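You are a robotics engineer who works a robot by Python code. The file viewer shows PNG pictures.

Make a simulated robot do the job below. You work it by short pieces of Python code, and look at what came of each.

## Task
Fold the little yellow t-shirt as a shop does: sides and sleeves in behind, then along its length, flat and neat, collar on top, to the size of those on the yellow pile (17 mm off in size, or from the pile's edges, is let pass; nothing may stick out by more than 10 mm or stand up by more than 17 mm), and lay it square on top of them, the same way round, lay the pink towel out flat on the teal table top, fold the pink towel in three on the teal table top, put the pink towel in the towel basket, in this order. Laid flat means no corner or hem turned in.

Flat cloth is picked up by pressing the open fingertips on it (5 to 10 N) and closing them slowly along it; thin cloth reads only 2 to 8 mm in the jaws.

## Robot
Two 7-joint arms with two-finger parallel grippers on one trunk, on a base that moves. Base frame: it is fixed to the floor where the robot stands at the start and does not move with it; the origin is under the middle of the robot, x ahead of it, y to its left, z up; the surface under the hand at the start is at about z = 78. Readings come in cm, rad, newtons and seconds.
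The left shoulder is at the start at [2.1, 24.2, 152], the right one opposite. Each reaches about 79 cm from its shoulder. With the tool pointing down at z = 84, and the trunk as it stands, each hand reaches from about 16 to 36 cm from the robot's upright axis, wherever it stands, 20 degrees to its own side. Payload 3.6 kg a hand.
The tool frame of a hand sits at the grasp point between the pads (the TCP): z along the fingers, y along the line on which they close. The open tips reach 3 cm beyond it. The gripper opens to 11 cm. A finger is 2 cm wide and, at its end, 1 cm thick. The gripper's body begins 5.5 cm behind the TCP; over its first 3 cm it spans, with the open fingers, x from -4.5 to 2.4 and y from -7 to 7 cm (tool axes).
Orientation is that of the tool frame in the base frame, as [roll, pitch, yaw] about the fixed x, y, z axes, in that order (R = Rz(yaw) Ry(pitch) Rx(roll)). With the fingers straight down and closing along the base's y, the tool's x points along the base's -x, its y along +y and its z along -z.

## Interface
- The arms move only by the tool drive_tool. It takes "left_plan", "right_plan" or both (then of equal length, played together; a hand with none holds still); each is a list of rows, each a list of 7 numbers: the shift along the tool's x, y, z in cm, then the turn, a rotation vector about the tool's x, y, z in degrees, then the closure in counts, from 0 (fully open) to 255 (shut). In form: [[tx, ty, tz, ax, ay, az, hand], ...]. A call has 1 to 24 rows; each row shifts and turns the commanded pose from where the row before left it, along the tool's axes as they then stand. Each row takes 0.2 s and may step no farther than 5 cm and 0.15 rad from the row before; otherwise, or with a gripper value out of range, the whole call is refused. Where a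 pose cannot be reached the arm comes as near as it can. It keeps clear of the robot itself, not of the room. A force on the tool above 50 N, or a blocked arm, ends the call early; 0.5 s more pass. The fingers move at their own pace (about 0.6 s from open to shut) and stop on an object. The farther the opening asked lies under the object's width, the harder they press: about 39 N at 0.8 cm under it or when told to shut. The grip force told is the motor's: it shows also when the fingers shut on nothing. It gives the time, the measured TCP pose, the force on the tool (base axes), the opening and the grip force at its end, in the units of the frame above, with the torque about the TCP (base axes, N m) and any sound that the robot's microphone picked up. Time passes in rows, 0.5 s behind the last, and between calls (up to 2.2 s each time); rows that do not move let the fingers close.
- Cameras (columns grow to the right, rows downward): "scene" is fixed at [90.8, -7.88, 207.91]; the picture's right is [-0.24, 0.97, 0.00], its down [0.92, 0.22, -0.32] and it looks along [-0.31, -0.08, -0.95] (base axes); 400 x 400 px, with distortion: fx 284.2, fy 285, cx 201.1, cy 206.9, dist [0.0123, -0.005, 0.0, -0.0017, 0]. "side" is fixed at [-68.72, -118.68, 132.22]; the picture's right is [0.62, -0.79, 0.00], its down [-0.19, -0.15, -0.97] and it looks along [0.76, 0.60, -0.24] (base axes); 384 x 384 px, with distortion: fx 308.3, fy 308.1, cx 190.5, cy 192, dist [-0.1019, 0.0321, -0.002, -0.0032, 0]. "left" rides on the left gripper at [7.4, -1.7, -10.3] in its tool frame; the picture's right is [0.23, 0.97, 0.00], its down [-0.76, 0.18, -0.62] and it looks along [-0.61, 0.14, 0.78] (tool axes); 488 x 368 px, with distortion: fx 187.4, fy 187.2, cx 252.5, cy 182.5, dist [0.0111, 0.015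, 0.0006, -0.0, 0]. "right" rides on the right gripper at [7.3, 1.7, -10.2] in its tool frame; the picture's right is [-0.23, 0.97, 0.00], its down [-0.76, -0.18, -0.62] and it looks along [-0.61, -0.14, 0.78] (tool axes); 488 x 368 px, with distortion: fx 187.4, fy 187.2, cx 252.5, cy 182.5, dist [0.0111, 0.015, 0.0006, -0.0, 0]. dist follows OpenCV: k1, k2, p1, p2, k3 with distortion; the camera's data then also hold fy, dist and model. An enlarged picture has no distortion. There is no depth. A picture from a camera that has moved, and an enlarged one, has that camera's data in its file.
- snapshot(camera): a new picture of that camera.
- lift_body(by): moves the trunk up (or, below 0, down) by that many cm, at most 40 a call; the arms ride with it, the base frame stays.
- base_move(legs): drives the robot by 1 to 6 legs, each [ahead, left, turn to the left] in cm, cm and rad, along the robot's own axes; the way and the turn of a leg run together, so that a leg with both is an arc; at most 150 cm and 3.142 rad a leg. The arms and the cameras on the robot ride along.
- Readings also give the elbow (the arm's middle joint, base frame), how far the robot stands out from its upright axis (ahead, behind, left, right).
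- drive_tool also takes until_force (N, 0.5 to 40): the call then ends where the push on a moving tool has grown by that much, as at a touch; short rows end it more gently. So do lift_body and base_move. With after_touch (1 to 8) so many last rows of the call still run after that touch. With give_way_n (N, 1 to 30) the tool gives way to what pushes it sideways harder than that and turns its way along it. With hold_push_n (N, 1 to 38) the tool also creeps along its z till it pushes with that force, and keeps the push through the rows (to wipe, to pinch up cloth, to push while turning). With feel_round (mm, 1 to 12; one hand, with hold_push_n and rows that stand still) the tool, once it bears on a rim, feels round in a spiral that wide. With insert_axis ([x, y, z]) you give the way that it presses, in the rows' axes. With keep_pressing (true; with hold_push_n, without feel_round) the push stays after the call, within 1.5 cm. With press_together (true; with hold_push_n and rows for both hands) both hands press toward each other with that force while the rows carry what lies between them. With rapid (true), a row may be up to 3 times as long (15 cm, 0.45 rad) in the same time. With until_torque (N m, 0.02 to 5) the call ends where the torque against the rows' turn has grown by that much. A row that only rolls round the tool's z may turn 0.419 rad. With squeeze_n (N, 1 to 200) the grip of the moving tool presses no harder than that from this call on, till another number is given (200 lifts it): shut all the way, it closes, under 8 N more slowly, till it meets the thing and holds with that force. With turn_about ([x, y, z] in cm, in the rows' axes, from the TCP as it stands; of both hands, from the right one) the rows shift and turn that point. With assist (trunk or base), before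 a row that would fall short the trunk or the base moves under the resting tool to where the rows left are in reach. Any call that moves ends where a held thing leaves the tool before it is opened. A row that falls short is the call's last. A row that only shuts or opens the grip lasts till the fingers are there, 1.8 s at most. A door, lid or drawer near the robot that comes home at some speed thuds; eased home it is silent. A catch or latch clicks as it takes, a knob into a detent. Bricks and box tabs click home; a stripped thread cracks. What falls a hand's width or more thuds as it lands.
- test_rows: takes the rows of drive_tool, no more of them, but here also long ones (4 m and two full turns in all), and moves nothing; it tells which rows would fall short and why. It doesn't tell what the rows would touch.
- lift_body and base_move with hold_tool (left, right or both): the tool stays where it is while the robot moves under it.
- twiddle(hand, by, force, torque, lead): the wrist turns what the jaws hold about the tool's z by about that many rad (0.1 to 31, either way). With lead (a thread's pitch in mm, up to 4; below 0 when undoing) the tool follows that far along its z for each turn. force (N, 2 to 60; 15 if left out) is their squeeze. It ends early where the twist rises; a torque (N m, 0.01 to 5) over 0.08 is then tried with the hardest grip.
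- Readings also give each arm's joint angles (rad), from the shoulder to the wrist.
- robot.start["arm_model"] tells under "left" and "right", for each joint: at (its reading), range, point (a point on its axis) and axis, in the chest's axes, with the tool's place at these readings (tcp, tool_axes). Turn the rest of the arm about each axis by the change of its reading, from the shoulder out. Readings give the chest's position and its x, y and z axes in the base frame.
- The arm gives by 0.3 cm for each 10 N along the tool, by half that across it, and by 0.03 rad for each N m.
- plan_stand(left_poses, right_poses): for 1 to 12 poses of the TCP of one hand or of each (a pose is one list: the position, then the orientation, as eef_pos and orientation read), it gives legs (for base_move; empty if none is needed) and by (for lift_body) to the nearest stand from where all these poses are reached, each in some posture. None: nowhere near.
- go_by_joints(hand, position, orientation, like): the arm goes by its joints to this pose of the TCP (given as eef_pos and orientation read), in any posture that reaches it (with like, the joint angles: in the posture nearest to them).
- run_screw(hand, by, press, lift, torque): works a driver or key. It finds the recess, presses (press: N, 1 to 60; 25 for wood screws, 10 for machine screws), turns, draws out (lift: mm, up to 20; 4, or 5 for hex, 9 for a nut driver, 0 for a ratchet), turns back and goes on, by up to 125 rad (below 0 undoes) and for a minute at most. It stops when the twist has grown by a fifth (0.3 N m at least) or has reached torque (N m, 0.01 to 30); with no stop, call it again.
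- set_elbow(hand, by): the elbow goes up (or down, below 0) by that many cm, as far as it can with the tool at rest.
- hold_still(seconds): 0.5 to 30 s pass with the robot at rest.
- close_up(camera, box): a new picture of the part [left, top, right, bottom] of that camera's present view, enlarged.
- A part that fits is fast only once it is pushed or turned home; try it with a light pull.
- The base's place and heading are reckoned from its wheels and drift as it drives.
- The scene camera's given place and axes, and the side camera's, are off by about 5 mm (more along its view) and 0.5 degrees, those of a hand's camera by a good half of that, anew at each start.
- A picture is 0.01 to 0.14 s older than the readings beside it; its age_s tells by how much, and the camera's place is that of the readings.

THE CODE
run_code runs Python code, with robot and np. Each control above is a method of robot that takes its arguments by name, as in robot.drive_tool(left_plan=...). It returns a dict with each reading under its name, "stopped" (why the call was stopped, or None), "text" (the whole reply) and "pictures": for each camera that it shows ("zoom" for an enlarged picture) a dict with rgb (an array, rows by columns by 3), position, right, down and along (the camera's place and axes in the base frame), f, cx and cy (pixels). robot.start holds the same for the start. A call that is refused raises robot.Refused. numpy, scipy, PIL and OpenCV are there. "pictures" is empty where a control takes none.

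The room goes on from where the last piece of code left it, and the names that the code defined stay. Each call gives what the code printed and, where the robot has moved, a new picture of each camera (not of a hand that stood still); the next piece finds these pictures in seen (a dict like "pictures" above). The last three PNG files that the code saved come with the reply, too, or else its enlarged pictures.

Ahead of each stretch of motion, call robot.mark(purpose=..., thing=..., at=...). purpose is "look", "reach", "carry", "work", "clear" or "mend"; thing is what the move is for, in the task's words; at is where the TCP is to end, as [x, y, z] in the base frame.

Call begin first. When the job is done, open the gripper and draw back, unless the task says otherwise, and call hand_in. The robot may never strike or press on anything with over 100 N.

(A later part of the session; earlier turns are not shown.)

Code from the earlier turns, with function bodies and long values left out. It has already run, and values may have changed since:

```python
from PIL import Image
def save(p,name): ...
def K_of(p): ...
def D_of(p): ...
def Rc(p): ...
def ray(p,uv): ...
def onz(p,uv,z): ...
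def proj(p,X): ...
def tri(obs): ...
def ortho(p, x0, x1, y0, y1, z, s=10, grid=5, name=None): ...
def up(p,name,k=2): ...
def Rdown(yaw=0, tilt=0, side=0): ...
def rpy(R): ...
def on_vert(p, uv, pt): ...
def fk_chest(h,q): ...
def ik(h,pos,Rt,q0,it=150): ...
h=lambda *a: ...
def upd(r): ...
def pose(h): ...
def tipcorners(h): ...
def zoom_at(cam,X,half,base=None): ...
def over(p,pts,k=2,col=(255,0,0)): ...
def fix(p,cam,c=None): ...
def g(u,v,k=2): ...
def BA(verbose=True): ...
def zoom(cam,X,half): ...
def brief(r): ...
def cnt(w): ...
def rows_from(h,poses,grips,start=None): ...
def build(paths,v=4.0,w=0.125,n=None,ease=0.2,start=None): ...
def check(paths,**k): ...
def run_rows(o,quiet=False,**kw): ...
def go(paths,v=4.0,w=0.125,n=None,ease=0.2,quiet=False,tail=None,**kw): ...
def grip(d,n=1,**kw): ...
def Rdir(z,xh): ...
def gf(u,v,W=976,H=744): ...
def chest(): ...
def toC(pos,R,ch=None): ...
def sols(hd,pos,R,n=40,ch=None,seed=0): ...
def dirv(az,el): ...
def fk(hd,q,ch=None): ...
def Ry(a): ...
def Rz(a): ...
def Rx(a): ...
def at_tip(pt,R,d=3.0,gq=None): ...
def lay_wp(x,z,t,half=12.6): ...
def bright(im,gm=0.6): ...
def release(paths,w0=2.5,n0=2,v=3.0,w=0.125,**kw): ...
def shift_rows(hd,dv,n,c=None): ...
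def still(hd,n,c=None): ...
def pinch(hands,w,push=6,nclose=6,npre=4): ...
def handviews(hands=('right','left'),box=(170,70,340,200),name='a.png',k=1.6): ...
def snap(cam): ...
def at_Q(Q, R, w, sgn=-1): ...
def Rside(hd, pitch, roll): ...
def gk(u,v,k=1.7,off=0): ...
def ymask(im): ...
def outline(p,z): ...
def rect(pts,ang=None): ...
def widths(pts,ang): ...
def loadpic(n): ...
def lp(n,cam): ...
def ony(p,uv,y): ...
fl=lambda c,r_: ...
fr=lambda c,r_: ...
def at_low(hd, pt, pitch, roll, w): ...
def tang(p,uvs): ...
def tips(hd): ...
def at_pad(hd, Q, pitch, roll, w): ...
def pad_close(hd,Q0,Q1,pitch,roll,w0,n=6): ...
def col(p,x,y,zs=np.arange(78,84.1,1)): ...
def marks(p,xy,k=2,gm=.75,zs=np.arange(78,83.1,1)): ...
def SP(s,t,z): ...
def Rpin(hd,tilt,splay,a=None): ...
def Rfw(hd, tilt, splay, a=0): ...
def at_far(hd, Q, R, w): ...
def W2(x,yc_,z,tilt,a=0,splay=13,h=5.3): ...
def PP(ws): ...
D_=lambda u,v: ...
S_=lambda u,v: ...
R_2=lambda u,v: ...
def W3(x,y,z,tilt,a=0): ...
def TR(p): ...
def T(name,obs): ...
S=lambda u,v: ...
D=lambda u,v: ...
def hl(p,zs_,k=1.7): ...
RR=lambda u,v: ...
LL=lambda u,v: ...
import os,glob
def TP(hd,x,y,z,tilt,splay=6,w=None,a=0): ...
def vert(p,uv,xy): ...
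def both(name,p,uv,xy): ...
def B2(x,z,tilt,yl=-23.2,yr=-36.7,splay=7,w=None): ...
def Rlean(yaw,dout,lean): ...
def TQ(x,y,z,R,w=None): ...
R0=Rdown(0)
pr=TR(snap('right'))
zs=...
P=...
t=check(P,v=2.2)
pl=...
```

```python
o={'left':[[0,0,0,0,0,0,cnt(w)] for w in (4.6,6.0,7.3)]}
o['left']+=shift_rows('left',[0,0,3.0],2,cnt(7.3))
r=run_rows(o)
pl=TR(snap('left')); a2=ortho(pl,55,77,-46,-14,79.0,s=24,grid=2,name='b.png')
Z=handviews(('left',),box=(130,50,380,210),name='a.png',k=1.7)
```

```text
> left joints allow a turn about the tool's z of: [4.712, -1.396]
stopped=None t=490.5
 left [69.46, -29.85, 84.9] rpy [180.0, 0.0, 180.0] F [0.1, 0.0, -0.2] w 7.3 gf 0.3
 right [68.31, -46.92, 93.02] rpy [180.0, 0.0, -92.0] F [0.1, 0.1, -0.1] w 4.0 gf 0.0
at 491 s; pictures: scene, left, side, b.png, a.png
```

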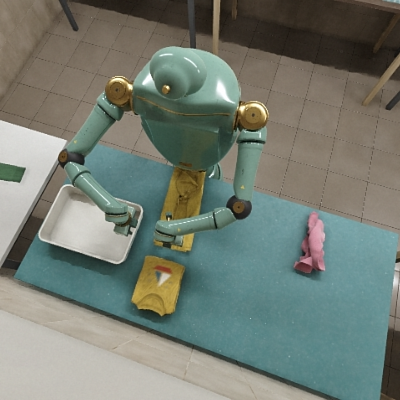

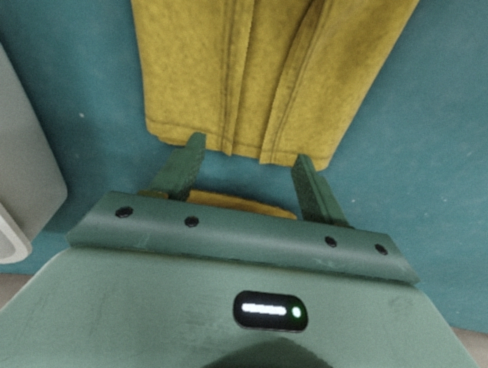

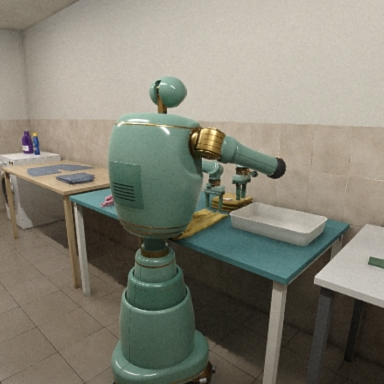

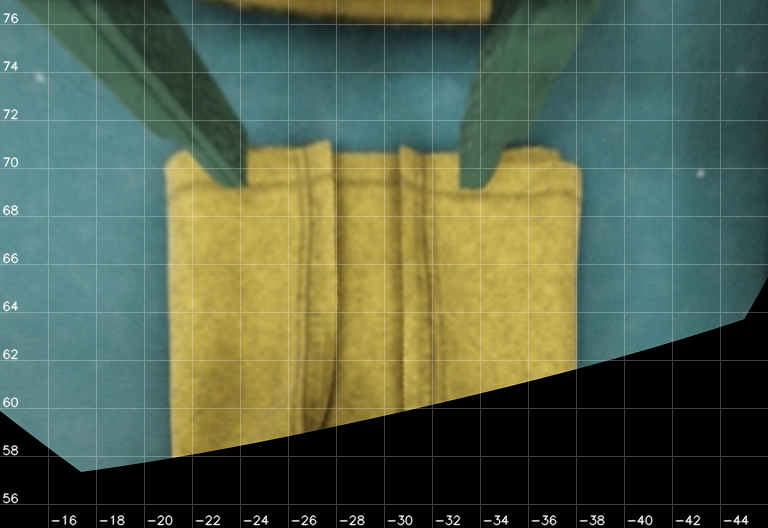

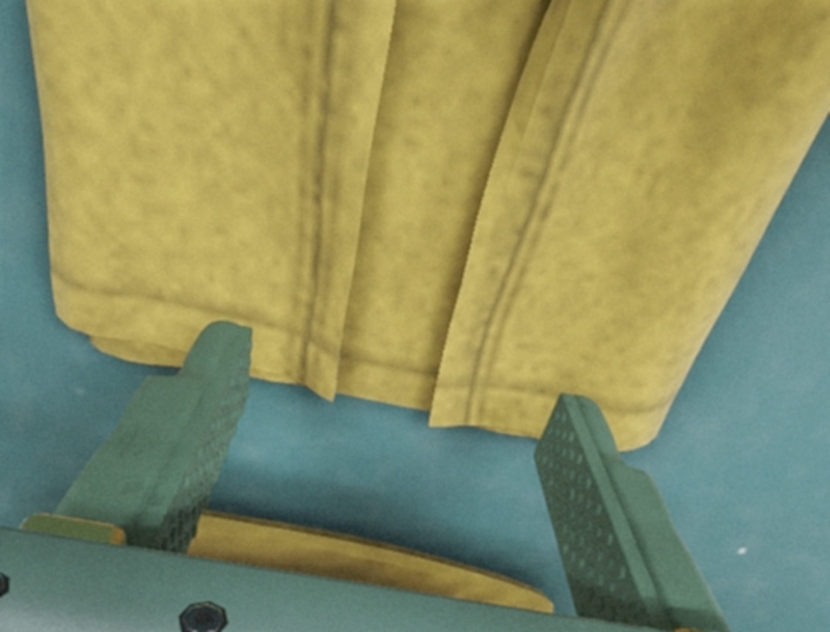

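```python
P={'left':[TQ(69.1,-27.7,81.2,R0,3.0),TQ(69.1,-27.5,79.0,R0,3.0)]}
o=build(P,v=1.2)
for row in o['left']: row[6]=cnt(3.0)
o['left']=still('left',1,cnt(3.0))+o['left']+[[0,0,0,0,0,0,cnt(1.6)],[0,0,0,0,0,0,255]]
r=run_rows(o)
if r['left_width']>0.1:
    r=go({'left':[TQ(69.2,-28.6,79.8,R0),TQ(69.4,-29.5,79.4,R0)]},v=0.7)
pl=TR(snap('left')); a2=ortho(pl,55,77,-46,-14,79.0,s=24,grid=2,name='b.png')
Z=handviews(('left',),box=(130,50,380,210),name='a.png',k=1.7)
```

```text
> left joints allow a turn about the tool's z of: [4.538, -1.396]
stopped=None t=493.3
 left [69.31, -28.48, 82.02] rpy [-180.0, 0.0, 180.0] F [0.1, 0.3, 0.1] w 0.19 gf 38.9
 right [68.3, -46.92, 93.03] rpy [180.0, 0.0, -92.0] F [0.0, 0.1, 0.0] w 4.0 gf 0.1
  > left joints allow a turn about the tool's z of: [4.538, -1.396]
stopped=None t=494.8
 left [69.7, -30.25, 82.46] rpy [-180.0, 0.0, 180.0] F [-0.4, 0.1, -0.7] w 0.19 gf 39.2
 right [68.3, -46.91, 93.03] rpy [180.0, 0.0, -92.0] F [0.0, 0.0, 0.0] w 4.0 gf 0.1
at 495 s; pictures: scene, left, side, b.png, a.png
```

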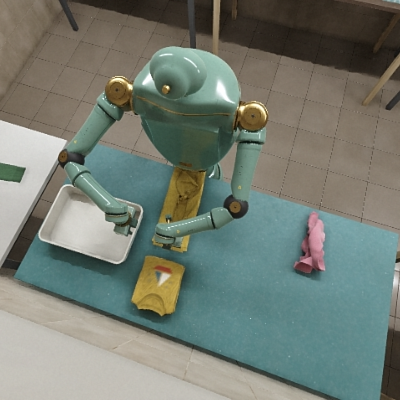

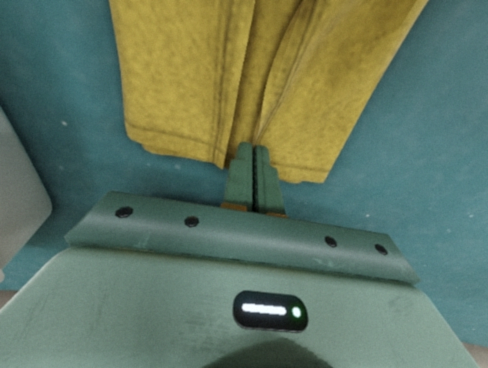

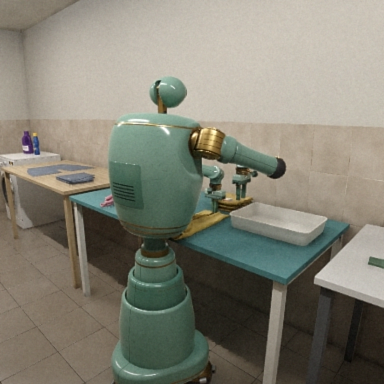

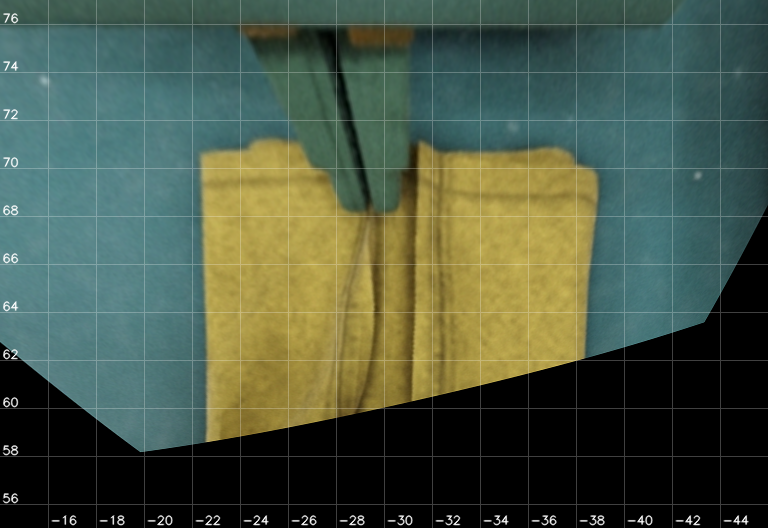

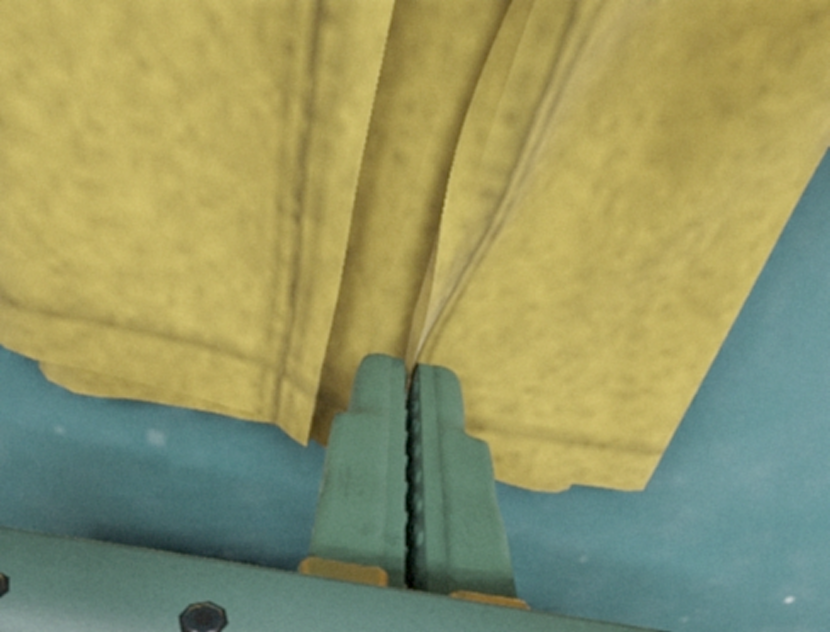

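```python
r=go({'left':[TQ(69.4,-30.2,78.95,R0)]},v=0.6,quiet=True)
o={'left':shift_rows('left',[0,-0.5,0.2],1,cnt(1.4))+shift_rows('left',[0,-0.1,1.2],1,cnt(1.4))}
r=run_rows(o,quiet=True)
P={'left':[TQ(69.4,-30.5,83.5,Rdown(-8),1.8),TQ(69.8,-24,86,Rdown(-55),3.4),TP('left',70.2,-21,85,-6,7,3.9)],
   'right':[TQ(68.3,-46,90,Rdown(88),3.9),TQ(69,-44,89,Rdown(89),3.9),TP('right',69.8,-40,86,-6,7,3.9)]}
t=check(P,v=2.2)
if 'short' not in t:
    r=go(P,v=2.2)
    pl=TR(snap('left')); pr=TR(snap('right'))
    a1=ortho(pl,50,77,-44,-16,79.0,s=26,grid=2,name='a.png'); a2=ortho(pr,50,77,-44,-16,79.0,s=26,grid=2,name='b.png')
    Image.fromarray(np.hstack([np.array(Image.open('a.png')),np.array(Image.open('b.png'))])).save('a.png')
    zs=zoom('scene',[54,-30,80],56); ortho(zs,28,78,-48,-12,79.3,s=20,grid=2,name='b.png'); up(bright(np.array(Image.open('b.png')),0.75),'b.png',1)
```

```text
> left joints allow a turn about the tool's z of: [4.538, -1.396]
  > left joints allow a turn about the tool's z of: [4.538, -1.396]
17 rows: every row is in reach
  > left joints allow a turn about the tool's z of: [2.967, -3.142] | right joints allow a turn about the tool's z of: [3.142, -3.142]
stopped=None t=500.5
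 left [70.81, -21.49, 88.04] rpy [-174.0, 7.0, 91.0] F [0.1, -0.1, -0.2] w 3.79 gf 0.1
 right [70.42, -41.2, 88.97] rpy [174.0, 7.0, -91.0] F [0.1, -0.1, 0.0] w 4.0 gf 0.0
at 500 s; pictures: scene, right, left, side, a.png, b.png
```

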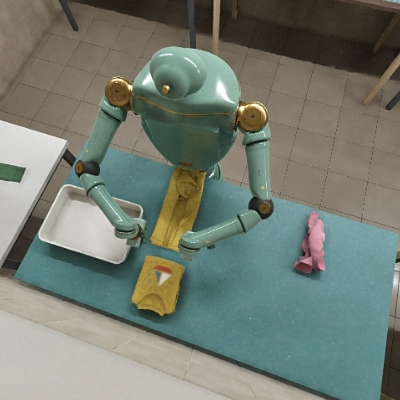

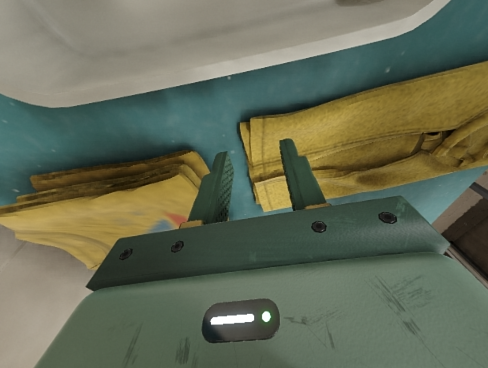

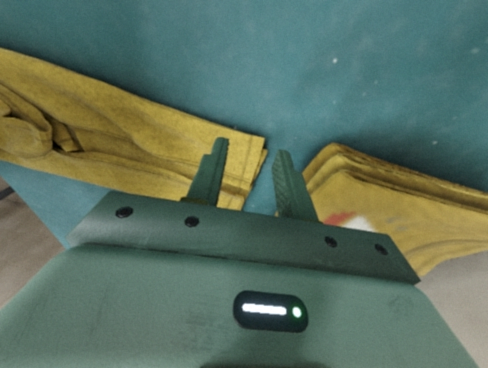

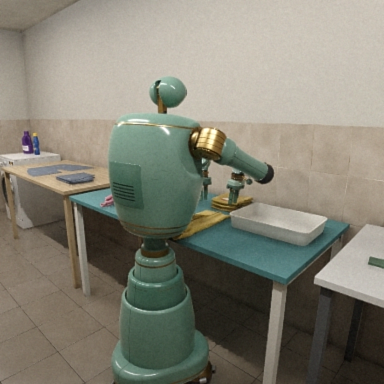

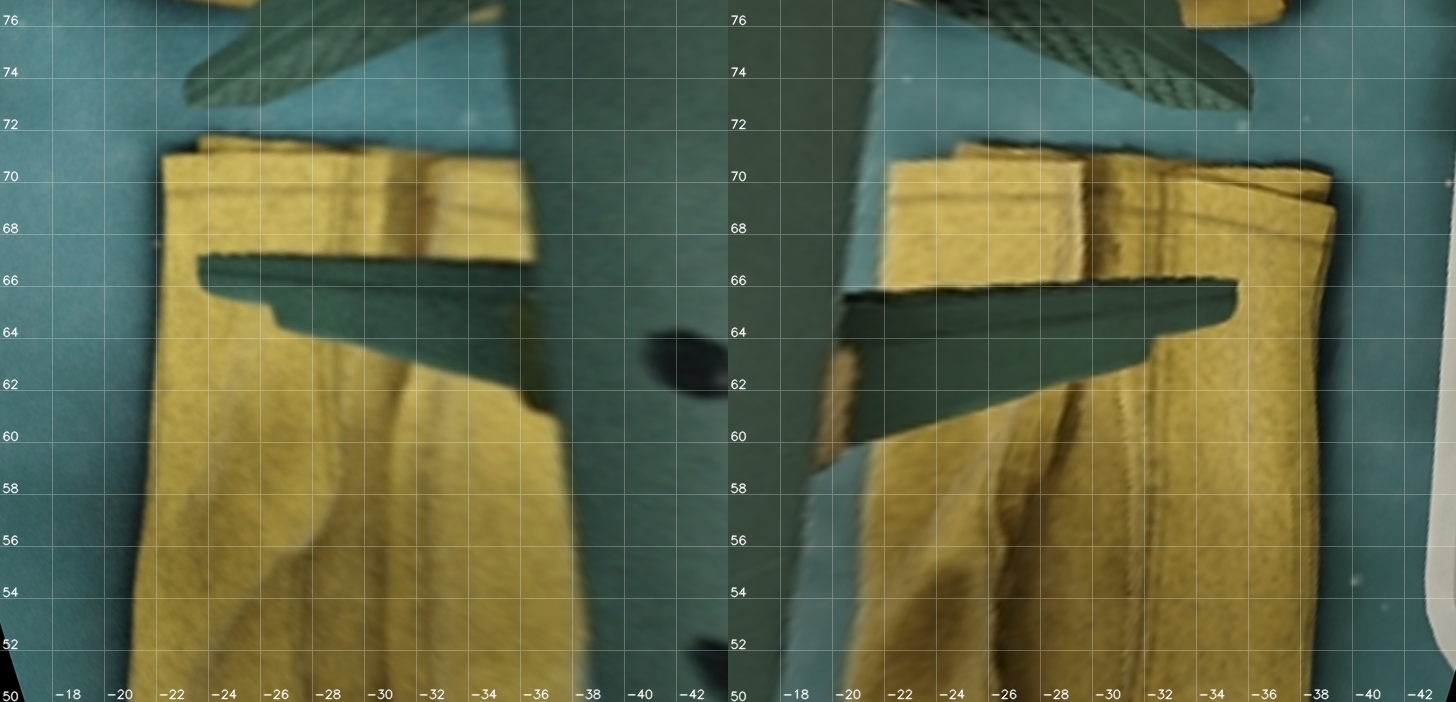

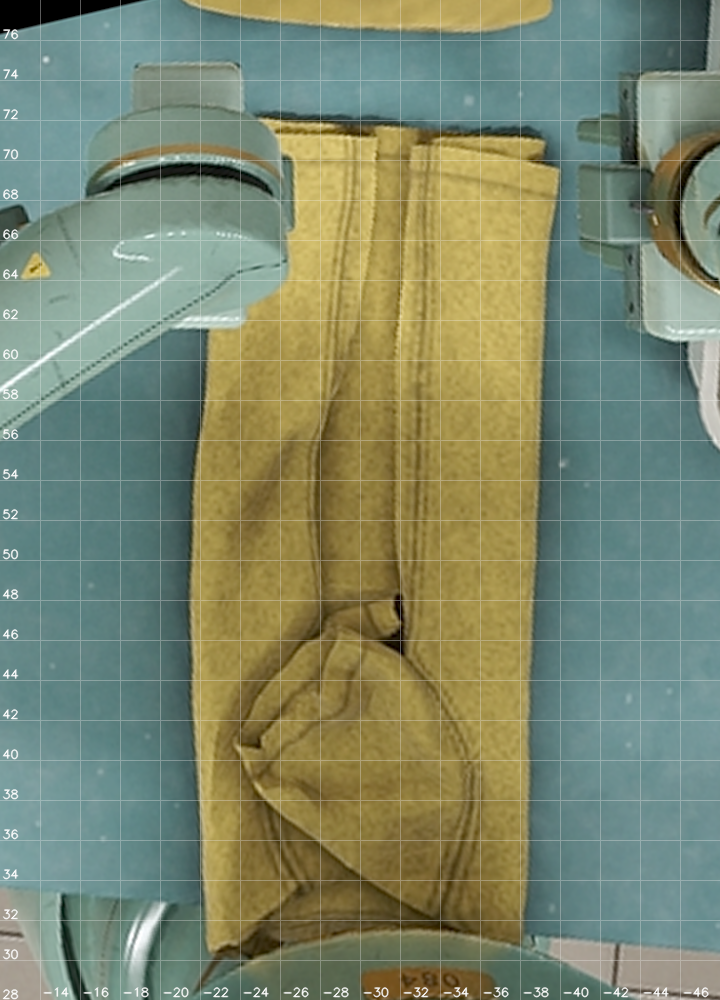

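```python
P={'left':[TP('left',70.6,-24.2,81.8,-6,7,3.9),TP('left',70.6,-24.4,78.9,-6,7,3.9)],
   'right':[TP('right',69.3,-37.5,81.8,-6,7,3.9),TP('right',69.3,-37.3,78.7,-6,7,3.9)]}
t=check(P,v=1.8)
if 'short' not in t:
    robot.mark(purpose='reach',thing='yellow t-shirt hem',at=P['left'][-1][0].round(1).tolist())
    r=go(P,v=1.8,quiet=True); r=pinch(('left','right'),3.9,push=5,npre=3)
    Z=handviews(box=(180,80,330,190),name='b.png',k=1.7)
```

```text
6 rows: every row is in reach
  > left joints allow a turn about the tool's z of: [2.793, -3.665] | right joints allow a turn about the tool's z of: [3.142, -2.793]
  > left joints allow a turn about the tool's z of: [2.793, -3.142] | right joints allow a turn about the tool's z of: [3.142, -2.793]
stopped=None t=509.8
 left [71.12, -25.01, 81.51] rpy [-174.0, 7.0, 91.0] F [-0.8, 0.4, 6.1] w 0.34 gf 37.9
 right [69.82, -38.37, 81.28] rpy [174.0, 7.0, -90.0] F [0.0, -0.3, 4.7] w 0.7 gf 6.6
at 510 s; pictures: scene, right, left, side, b.png
```

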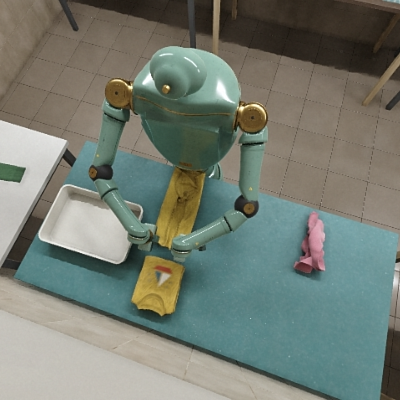

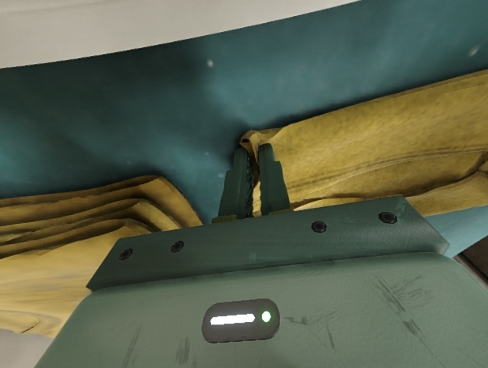

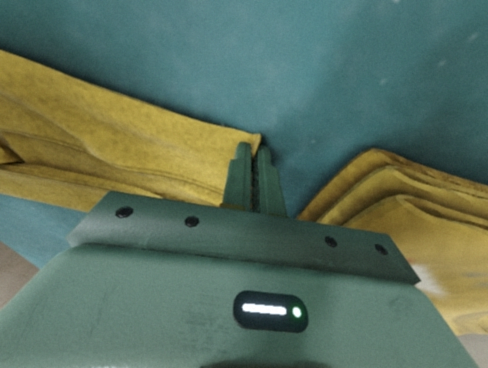

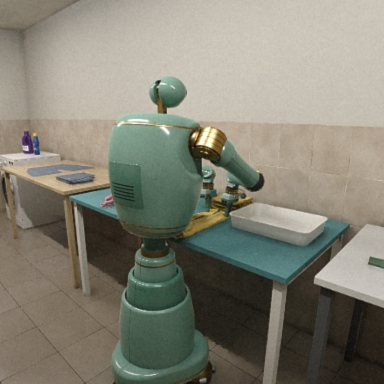

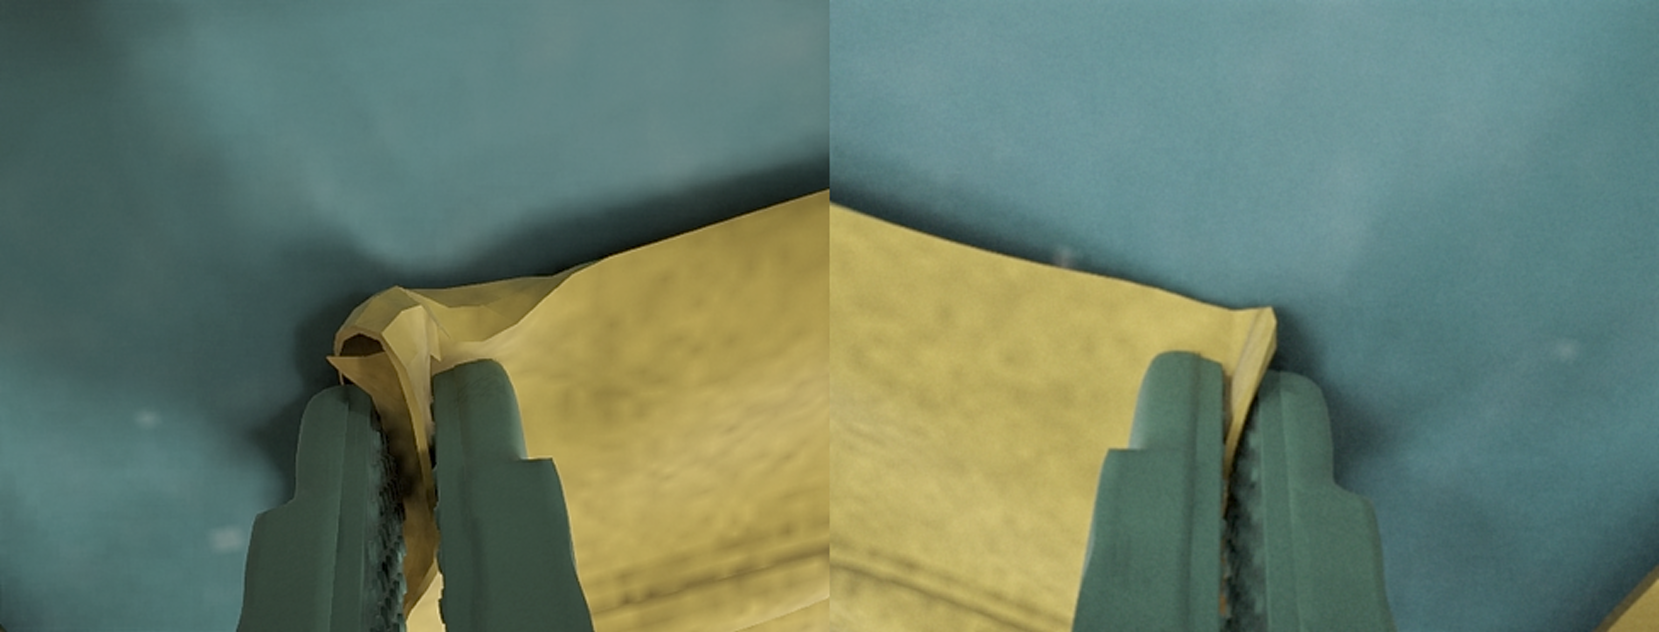

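```python
robot.mark(purpose='work',thing='yellow t-shirt (cross fold)',at=[55.3,-24.5,85])
P={'left':[TP('left',70.6,-24.3,81,-6,7),TP('left',71.2,-24.0,85.5,-4,7)],
   'right':[TP('right',69.6,-37.3,81,-6,7),TP('right',70.9,-37.0,85.5,-4,7)]}
r=go(P,v=1.6)
Z=handviews(box=(170,70,340,200),name='b.png',k=1.7)
sd=zoom('side',[69,-32,85],14); up(bright(sd['rgb'],0.7),'a.png',2.2)
```

```text
> left joints allow a turn about the tool's z of: [2.967, -3.142] | right joints allow a turn about the tool's z of: [3.142, -2.967]
stopped=None t=511.3
 left [71.7, -24.53, 88.23] rpy [-176.0, 7.0, 91.0] F [0.2, 0.0, -0.6] w 0.34 gf 37.2
 right [71.48, -38.38, 88.28] rpy [176.0, 7.0, -91.0] F [-0.2, 0.3, -0.3] w 0.4 gf 38.7
at 511 s; pictures: scene, right, left, side, b.png, a.png
```

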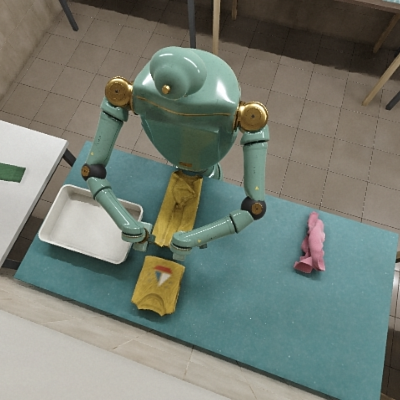

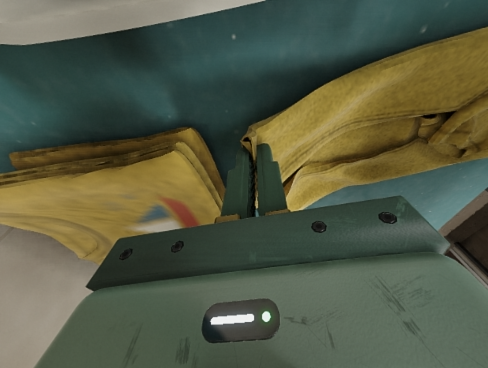

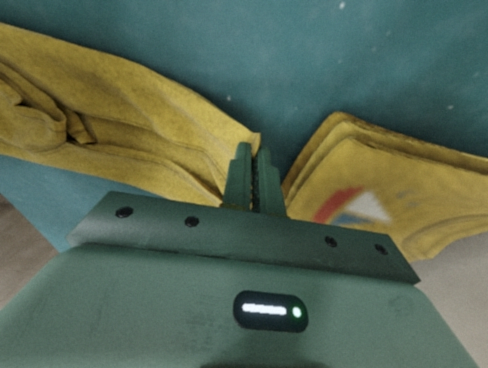

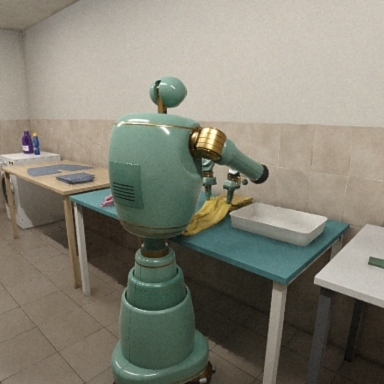

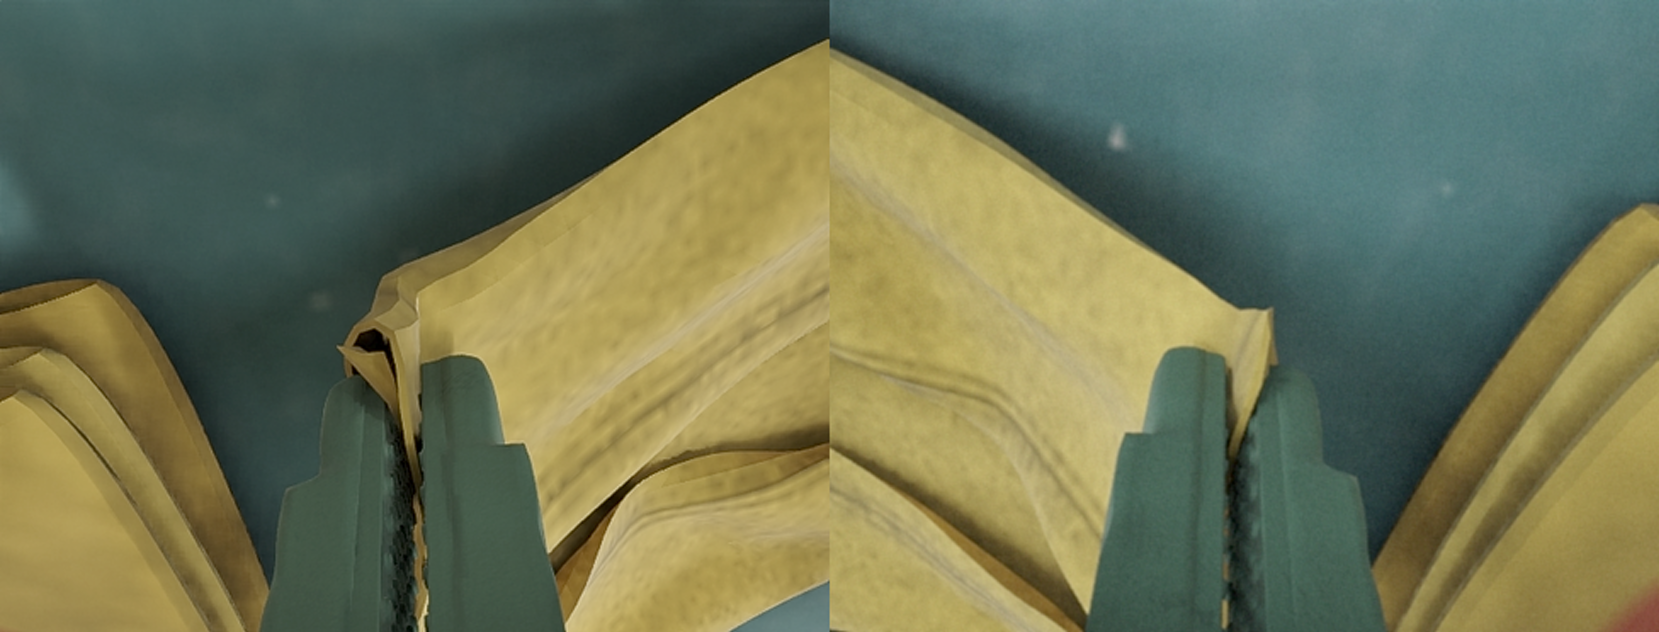

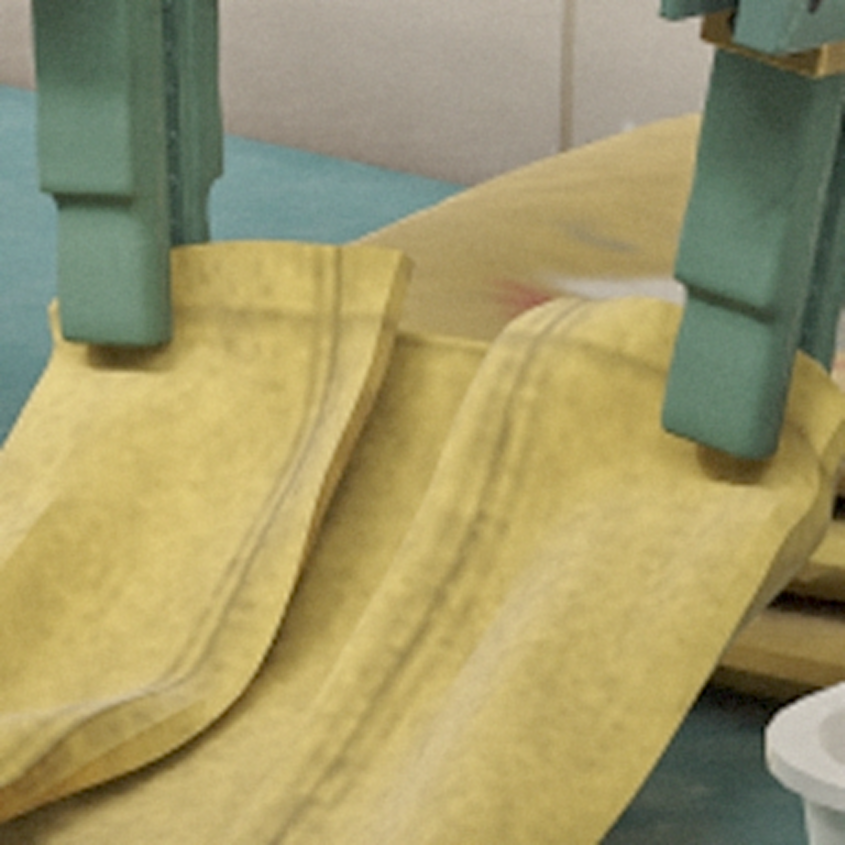

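```python
ws=[B2(72.2,92,-3,-23.7,-36.65),B2(73,98.7,-2,-23.6,-36.55)]
P=PP(ws); t=check(P,v=1.8)
if 'short' not in t:
    r=go(P,v=1.8)
    zs=zoom('scene',[58,-30,80],56); ortho(zs,38,78,-48,-12,79.3,s=22,grid=2,name='a.png'); up(bright(np.array(Image.open('a.png')),0.75),'a.png',1)
    sd=zoom('side',[62,-30,86],32); up(bright(sd['rgb'],0.7),'b.png',2.2)
```

```text
10 rows: every row is in reach
  > left joints allow a turn about the tool's z of: [3.491, -3.491] | right joints allow a turn about the tool's z of: [3.491, -3.491]
stopped=None t=513.9
 left [73.37, -24.12, 101.66] rpy [-178.0, 7.0, 90.0] F [0.0, 0.2, -0.4] w 0.34 gf 37.7
 right [73.37, -37.7, 101.66] rpy [178.0, 7.0, -90.0] F [-0.4, 0.5, -0.4] w 0.4 gf 39.0
at 514 s; pictures: scene, right, left, side, a.png, b.png
```

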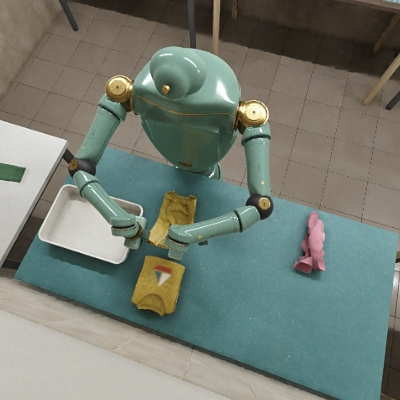

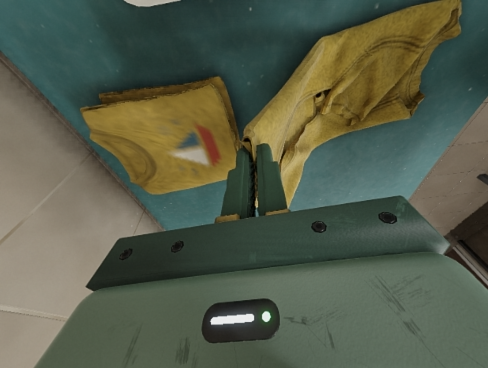

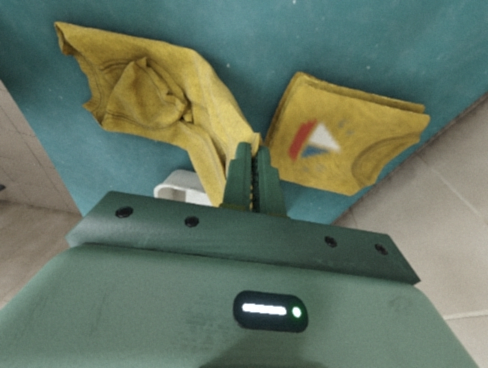

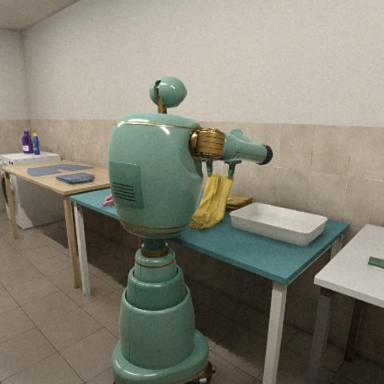

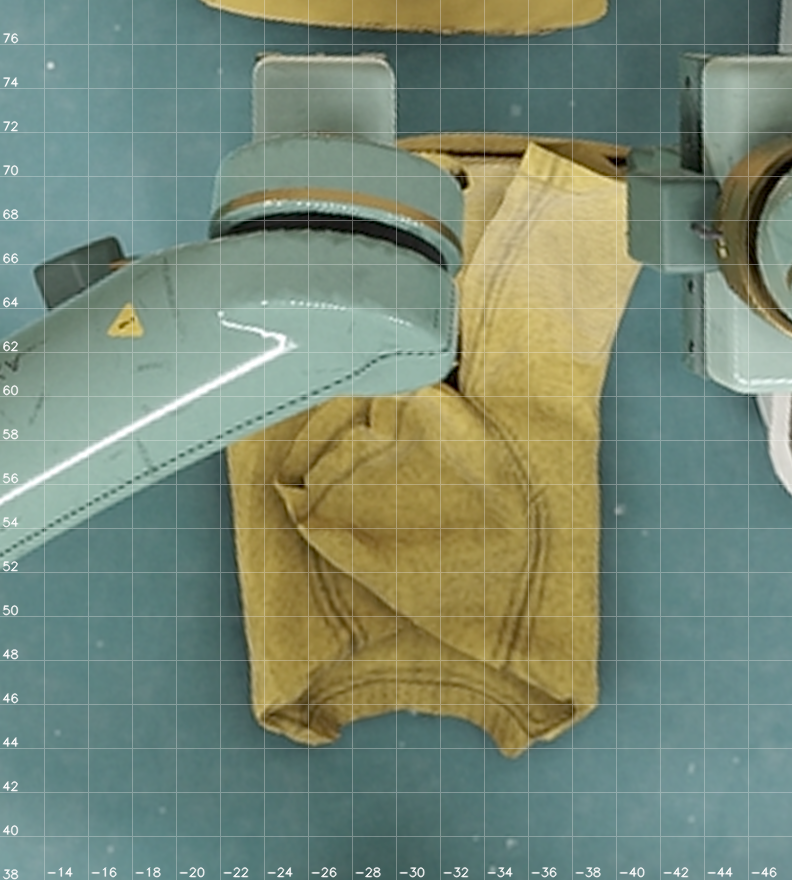

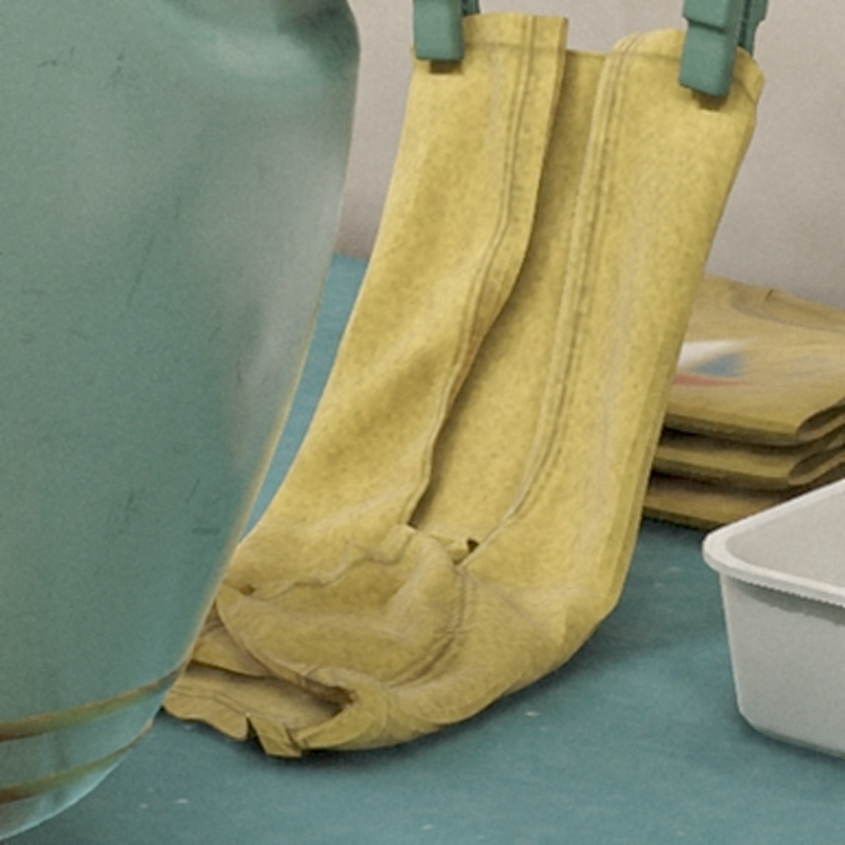

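```python
ws=[B2(79.2,99.0,0,-24.0,-36.95)]
P=PP(ws); t=check(P,v=1.5)
if 'short' not in t:
    r=go(P,v=1.5)
    zs=zoom('scene',[60,-30,80],46); ortho(zs,44,78,-46,-14,79.3,s=26,grid=2,name='a.png'); up(bright(np.array(Image.open('a.png')),0.75),'a.png',1)
    pl=TR(snap('left')); pr=TR(snap('right'))
    a1=ortho(pl,44,84,-46,-14,79.0,s=20,grid=2,name='b.png'); a2=ortho(pr,44,84,-46,-14,79.0,s=20,grid=2,name='c.png')
    Image.fromarray(np.hstack([np.array(Image.open('b.png')),np.array(Image.open('c.png'))])).save('b.png'); os.remove('c.png')
```

```text
6 rows: every row is in reach
  > left joints allow a turn about the tool's z of: [2.967, -3.665] | right joints allow a turn about the tool's z of: [3.665, -2.967]
stopped=None t=515.9
 left [79.54, -24.47, 102.05] rpy [180.0, 7.0, 90.0] F [0.1, -0.4, -0.7] w 0.32 gf 37.0
 right [79.52, -38.09, 101.96] rpy [-180.0, 7.0, -90.0] F [0.0, 0.0, -0.3] w 0.4 gf 38.7
at 516 s; pictures: scene, right, left, side, a.png, b.png
```

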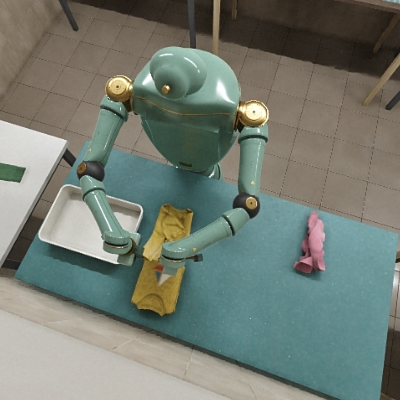

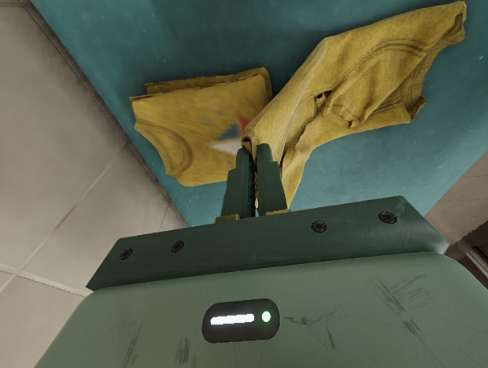

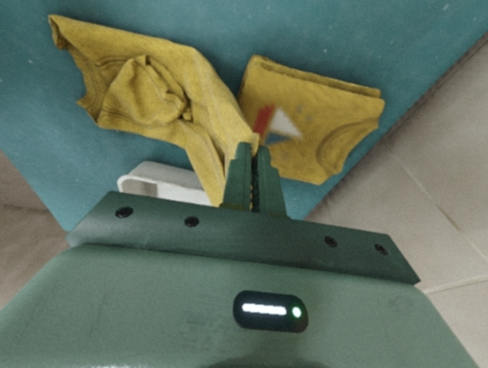

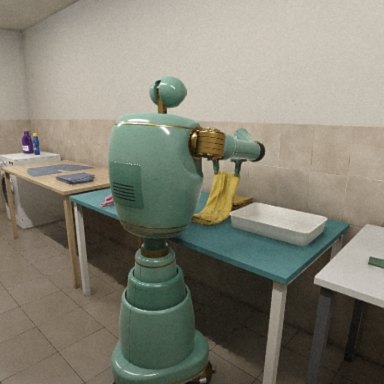

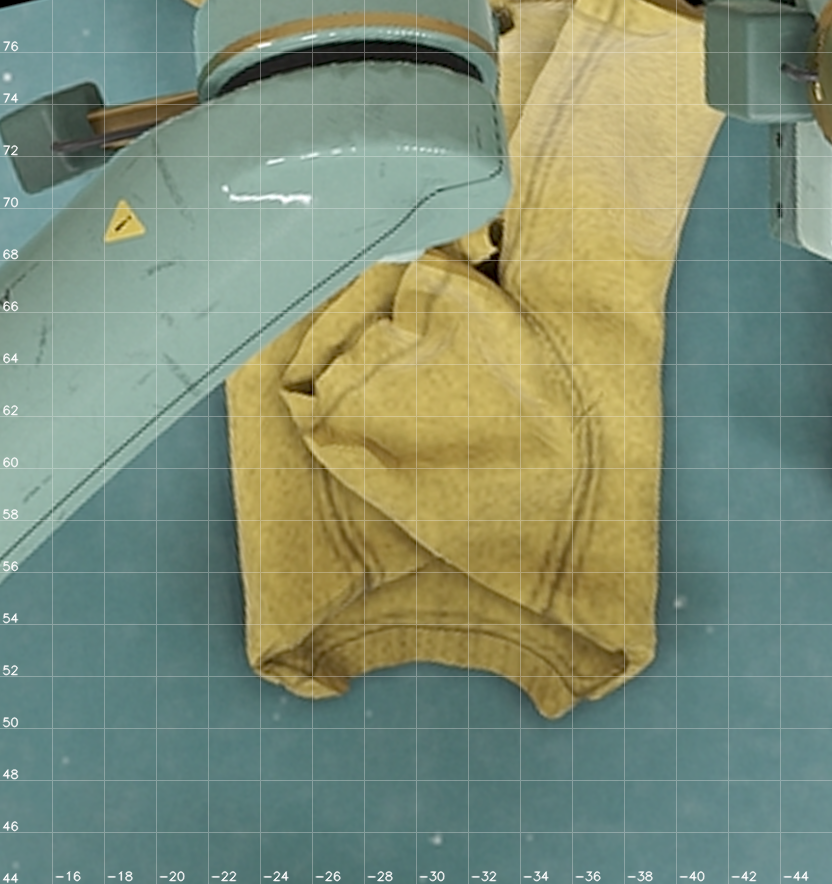

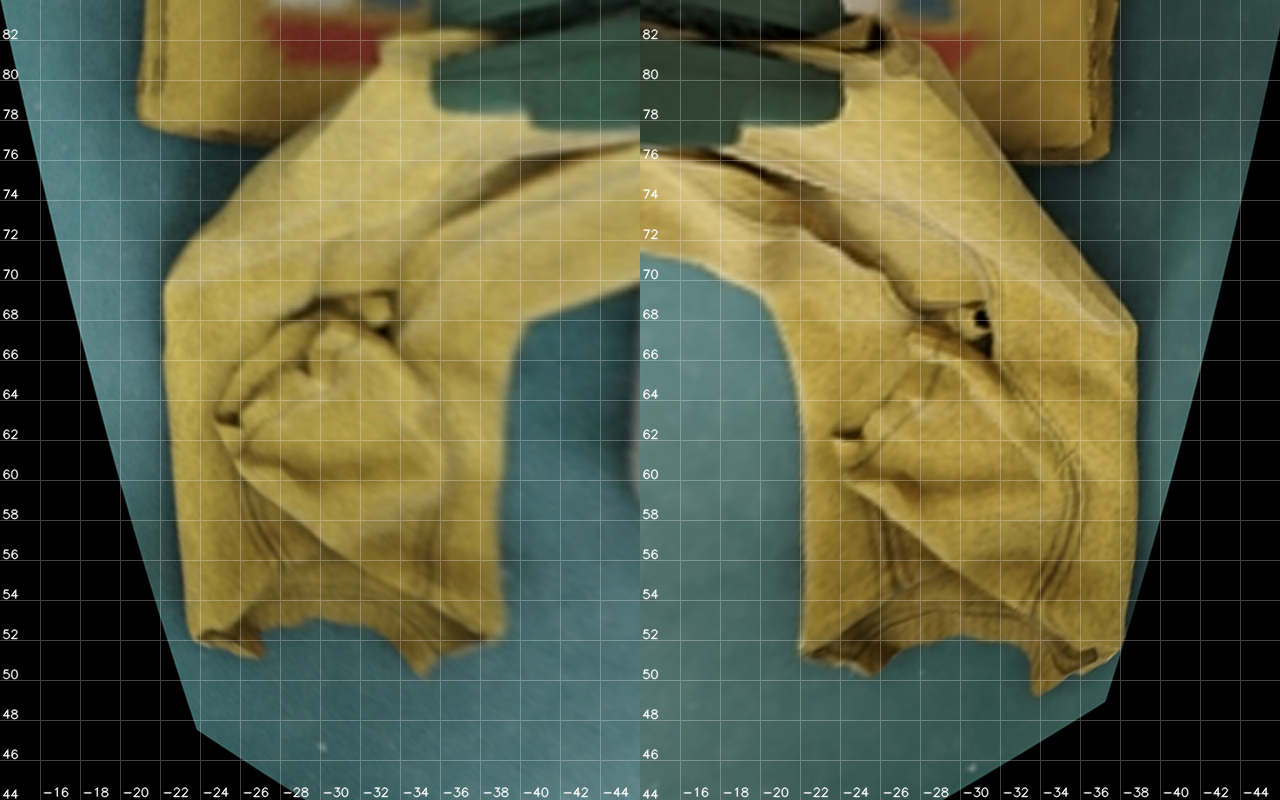

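```python
yl,yr=-24.3,-37.25
ws=[B2(72,97.8,-4,yl,yr),B2(64,94.3,-10,yl,yr),B2(58.5,88,-18,yl,yr),B2(55.6,82.4,-25,yl,yr)]
P=PP(ws); t=check(P,v=1.8)
if 'short' not in t:
    r=go(P,v=1.8)
    zs=zoom('scene',[62,-30,80],46); ortho(zs,44,78,-46,-14,80,s=26,grid=2,name='a.png'); up(bright(np.array(Image.open('a.png')),0.75),'a.png',1)
    Z=handviews(box=(130,40,380,210),name='b.png',k=1.7)
    sd=zoom('side',[60,-30,81],24); up(bright(sd['rgb'],0.7),'c.png',2.2)
```

```text
21 rows: every row is in reach
  > left joints allow a turn about the tool's z of: [3.665, -3.491] | right joints allow a turn about the tool's z of: [3.491, -3.665]
stopped=None t=520.9
 left [57.21, -24.71, 85.03] rpy [-155.0, 6.0, 93.0] F [0.2, -0.1, -0.7] w 0.32 gf 37.5
 right [57.15, -38.46, 85.13] rpy [155.0, 6.0, -93.0] F [0.3, 0.4, 0.1] w 0.4 gf 39.6
at 521 s; pictures: scene, right, left, side, a.png, b.png, c.png
```

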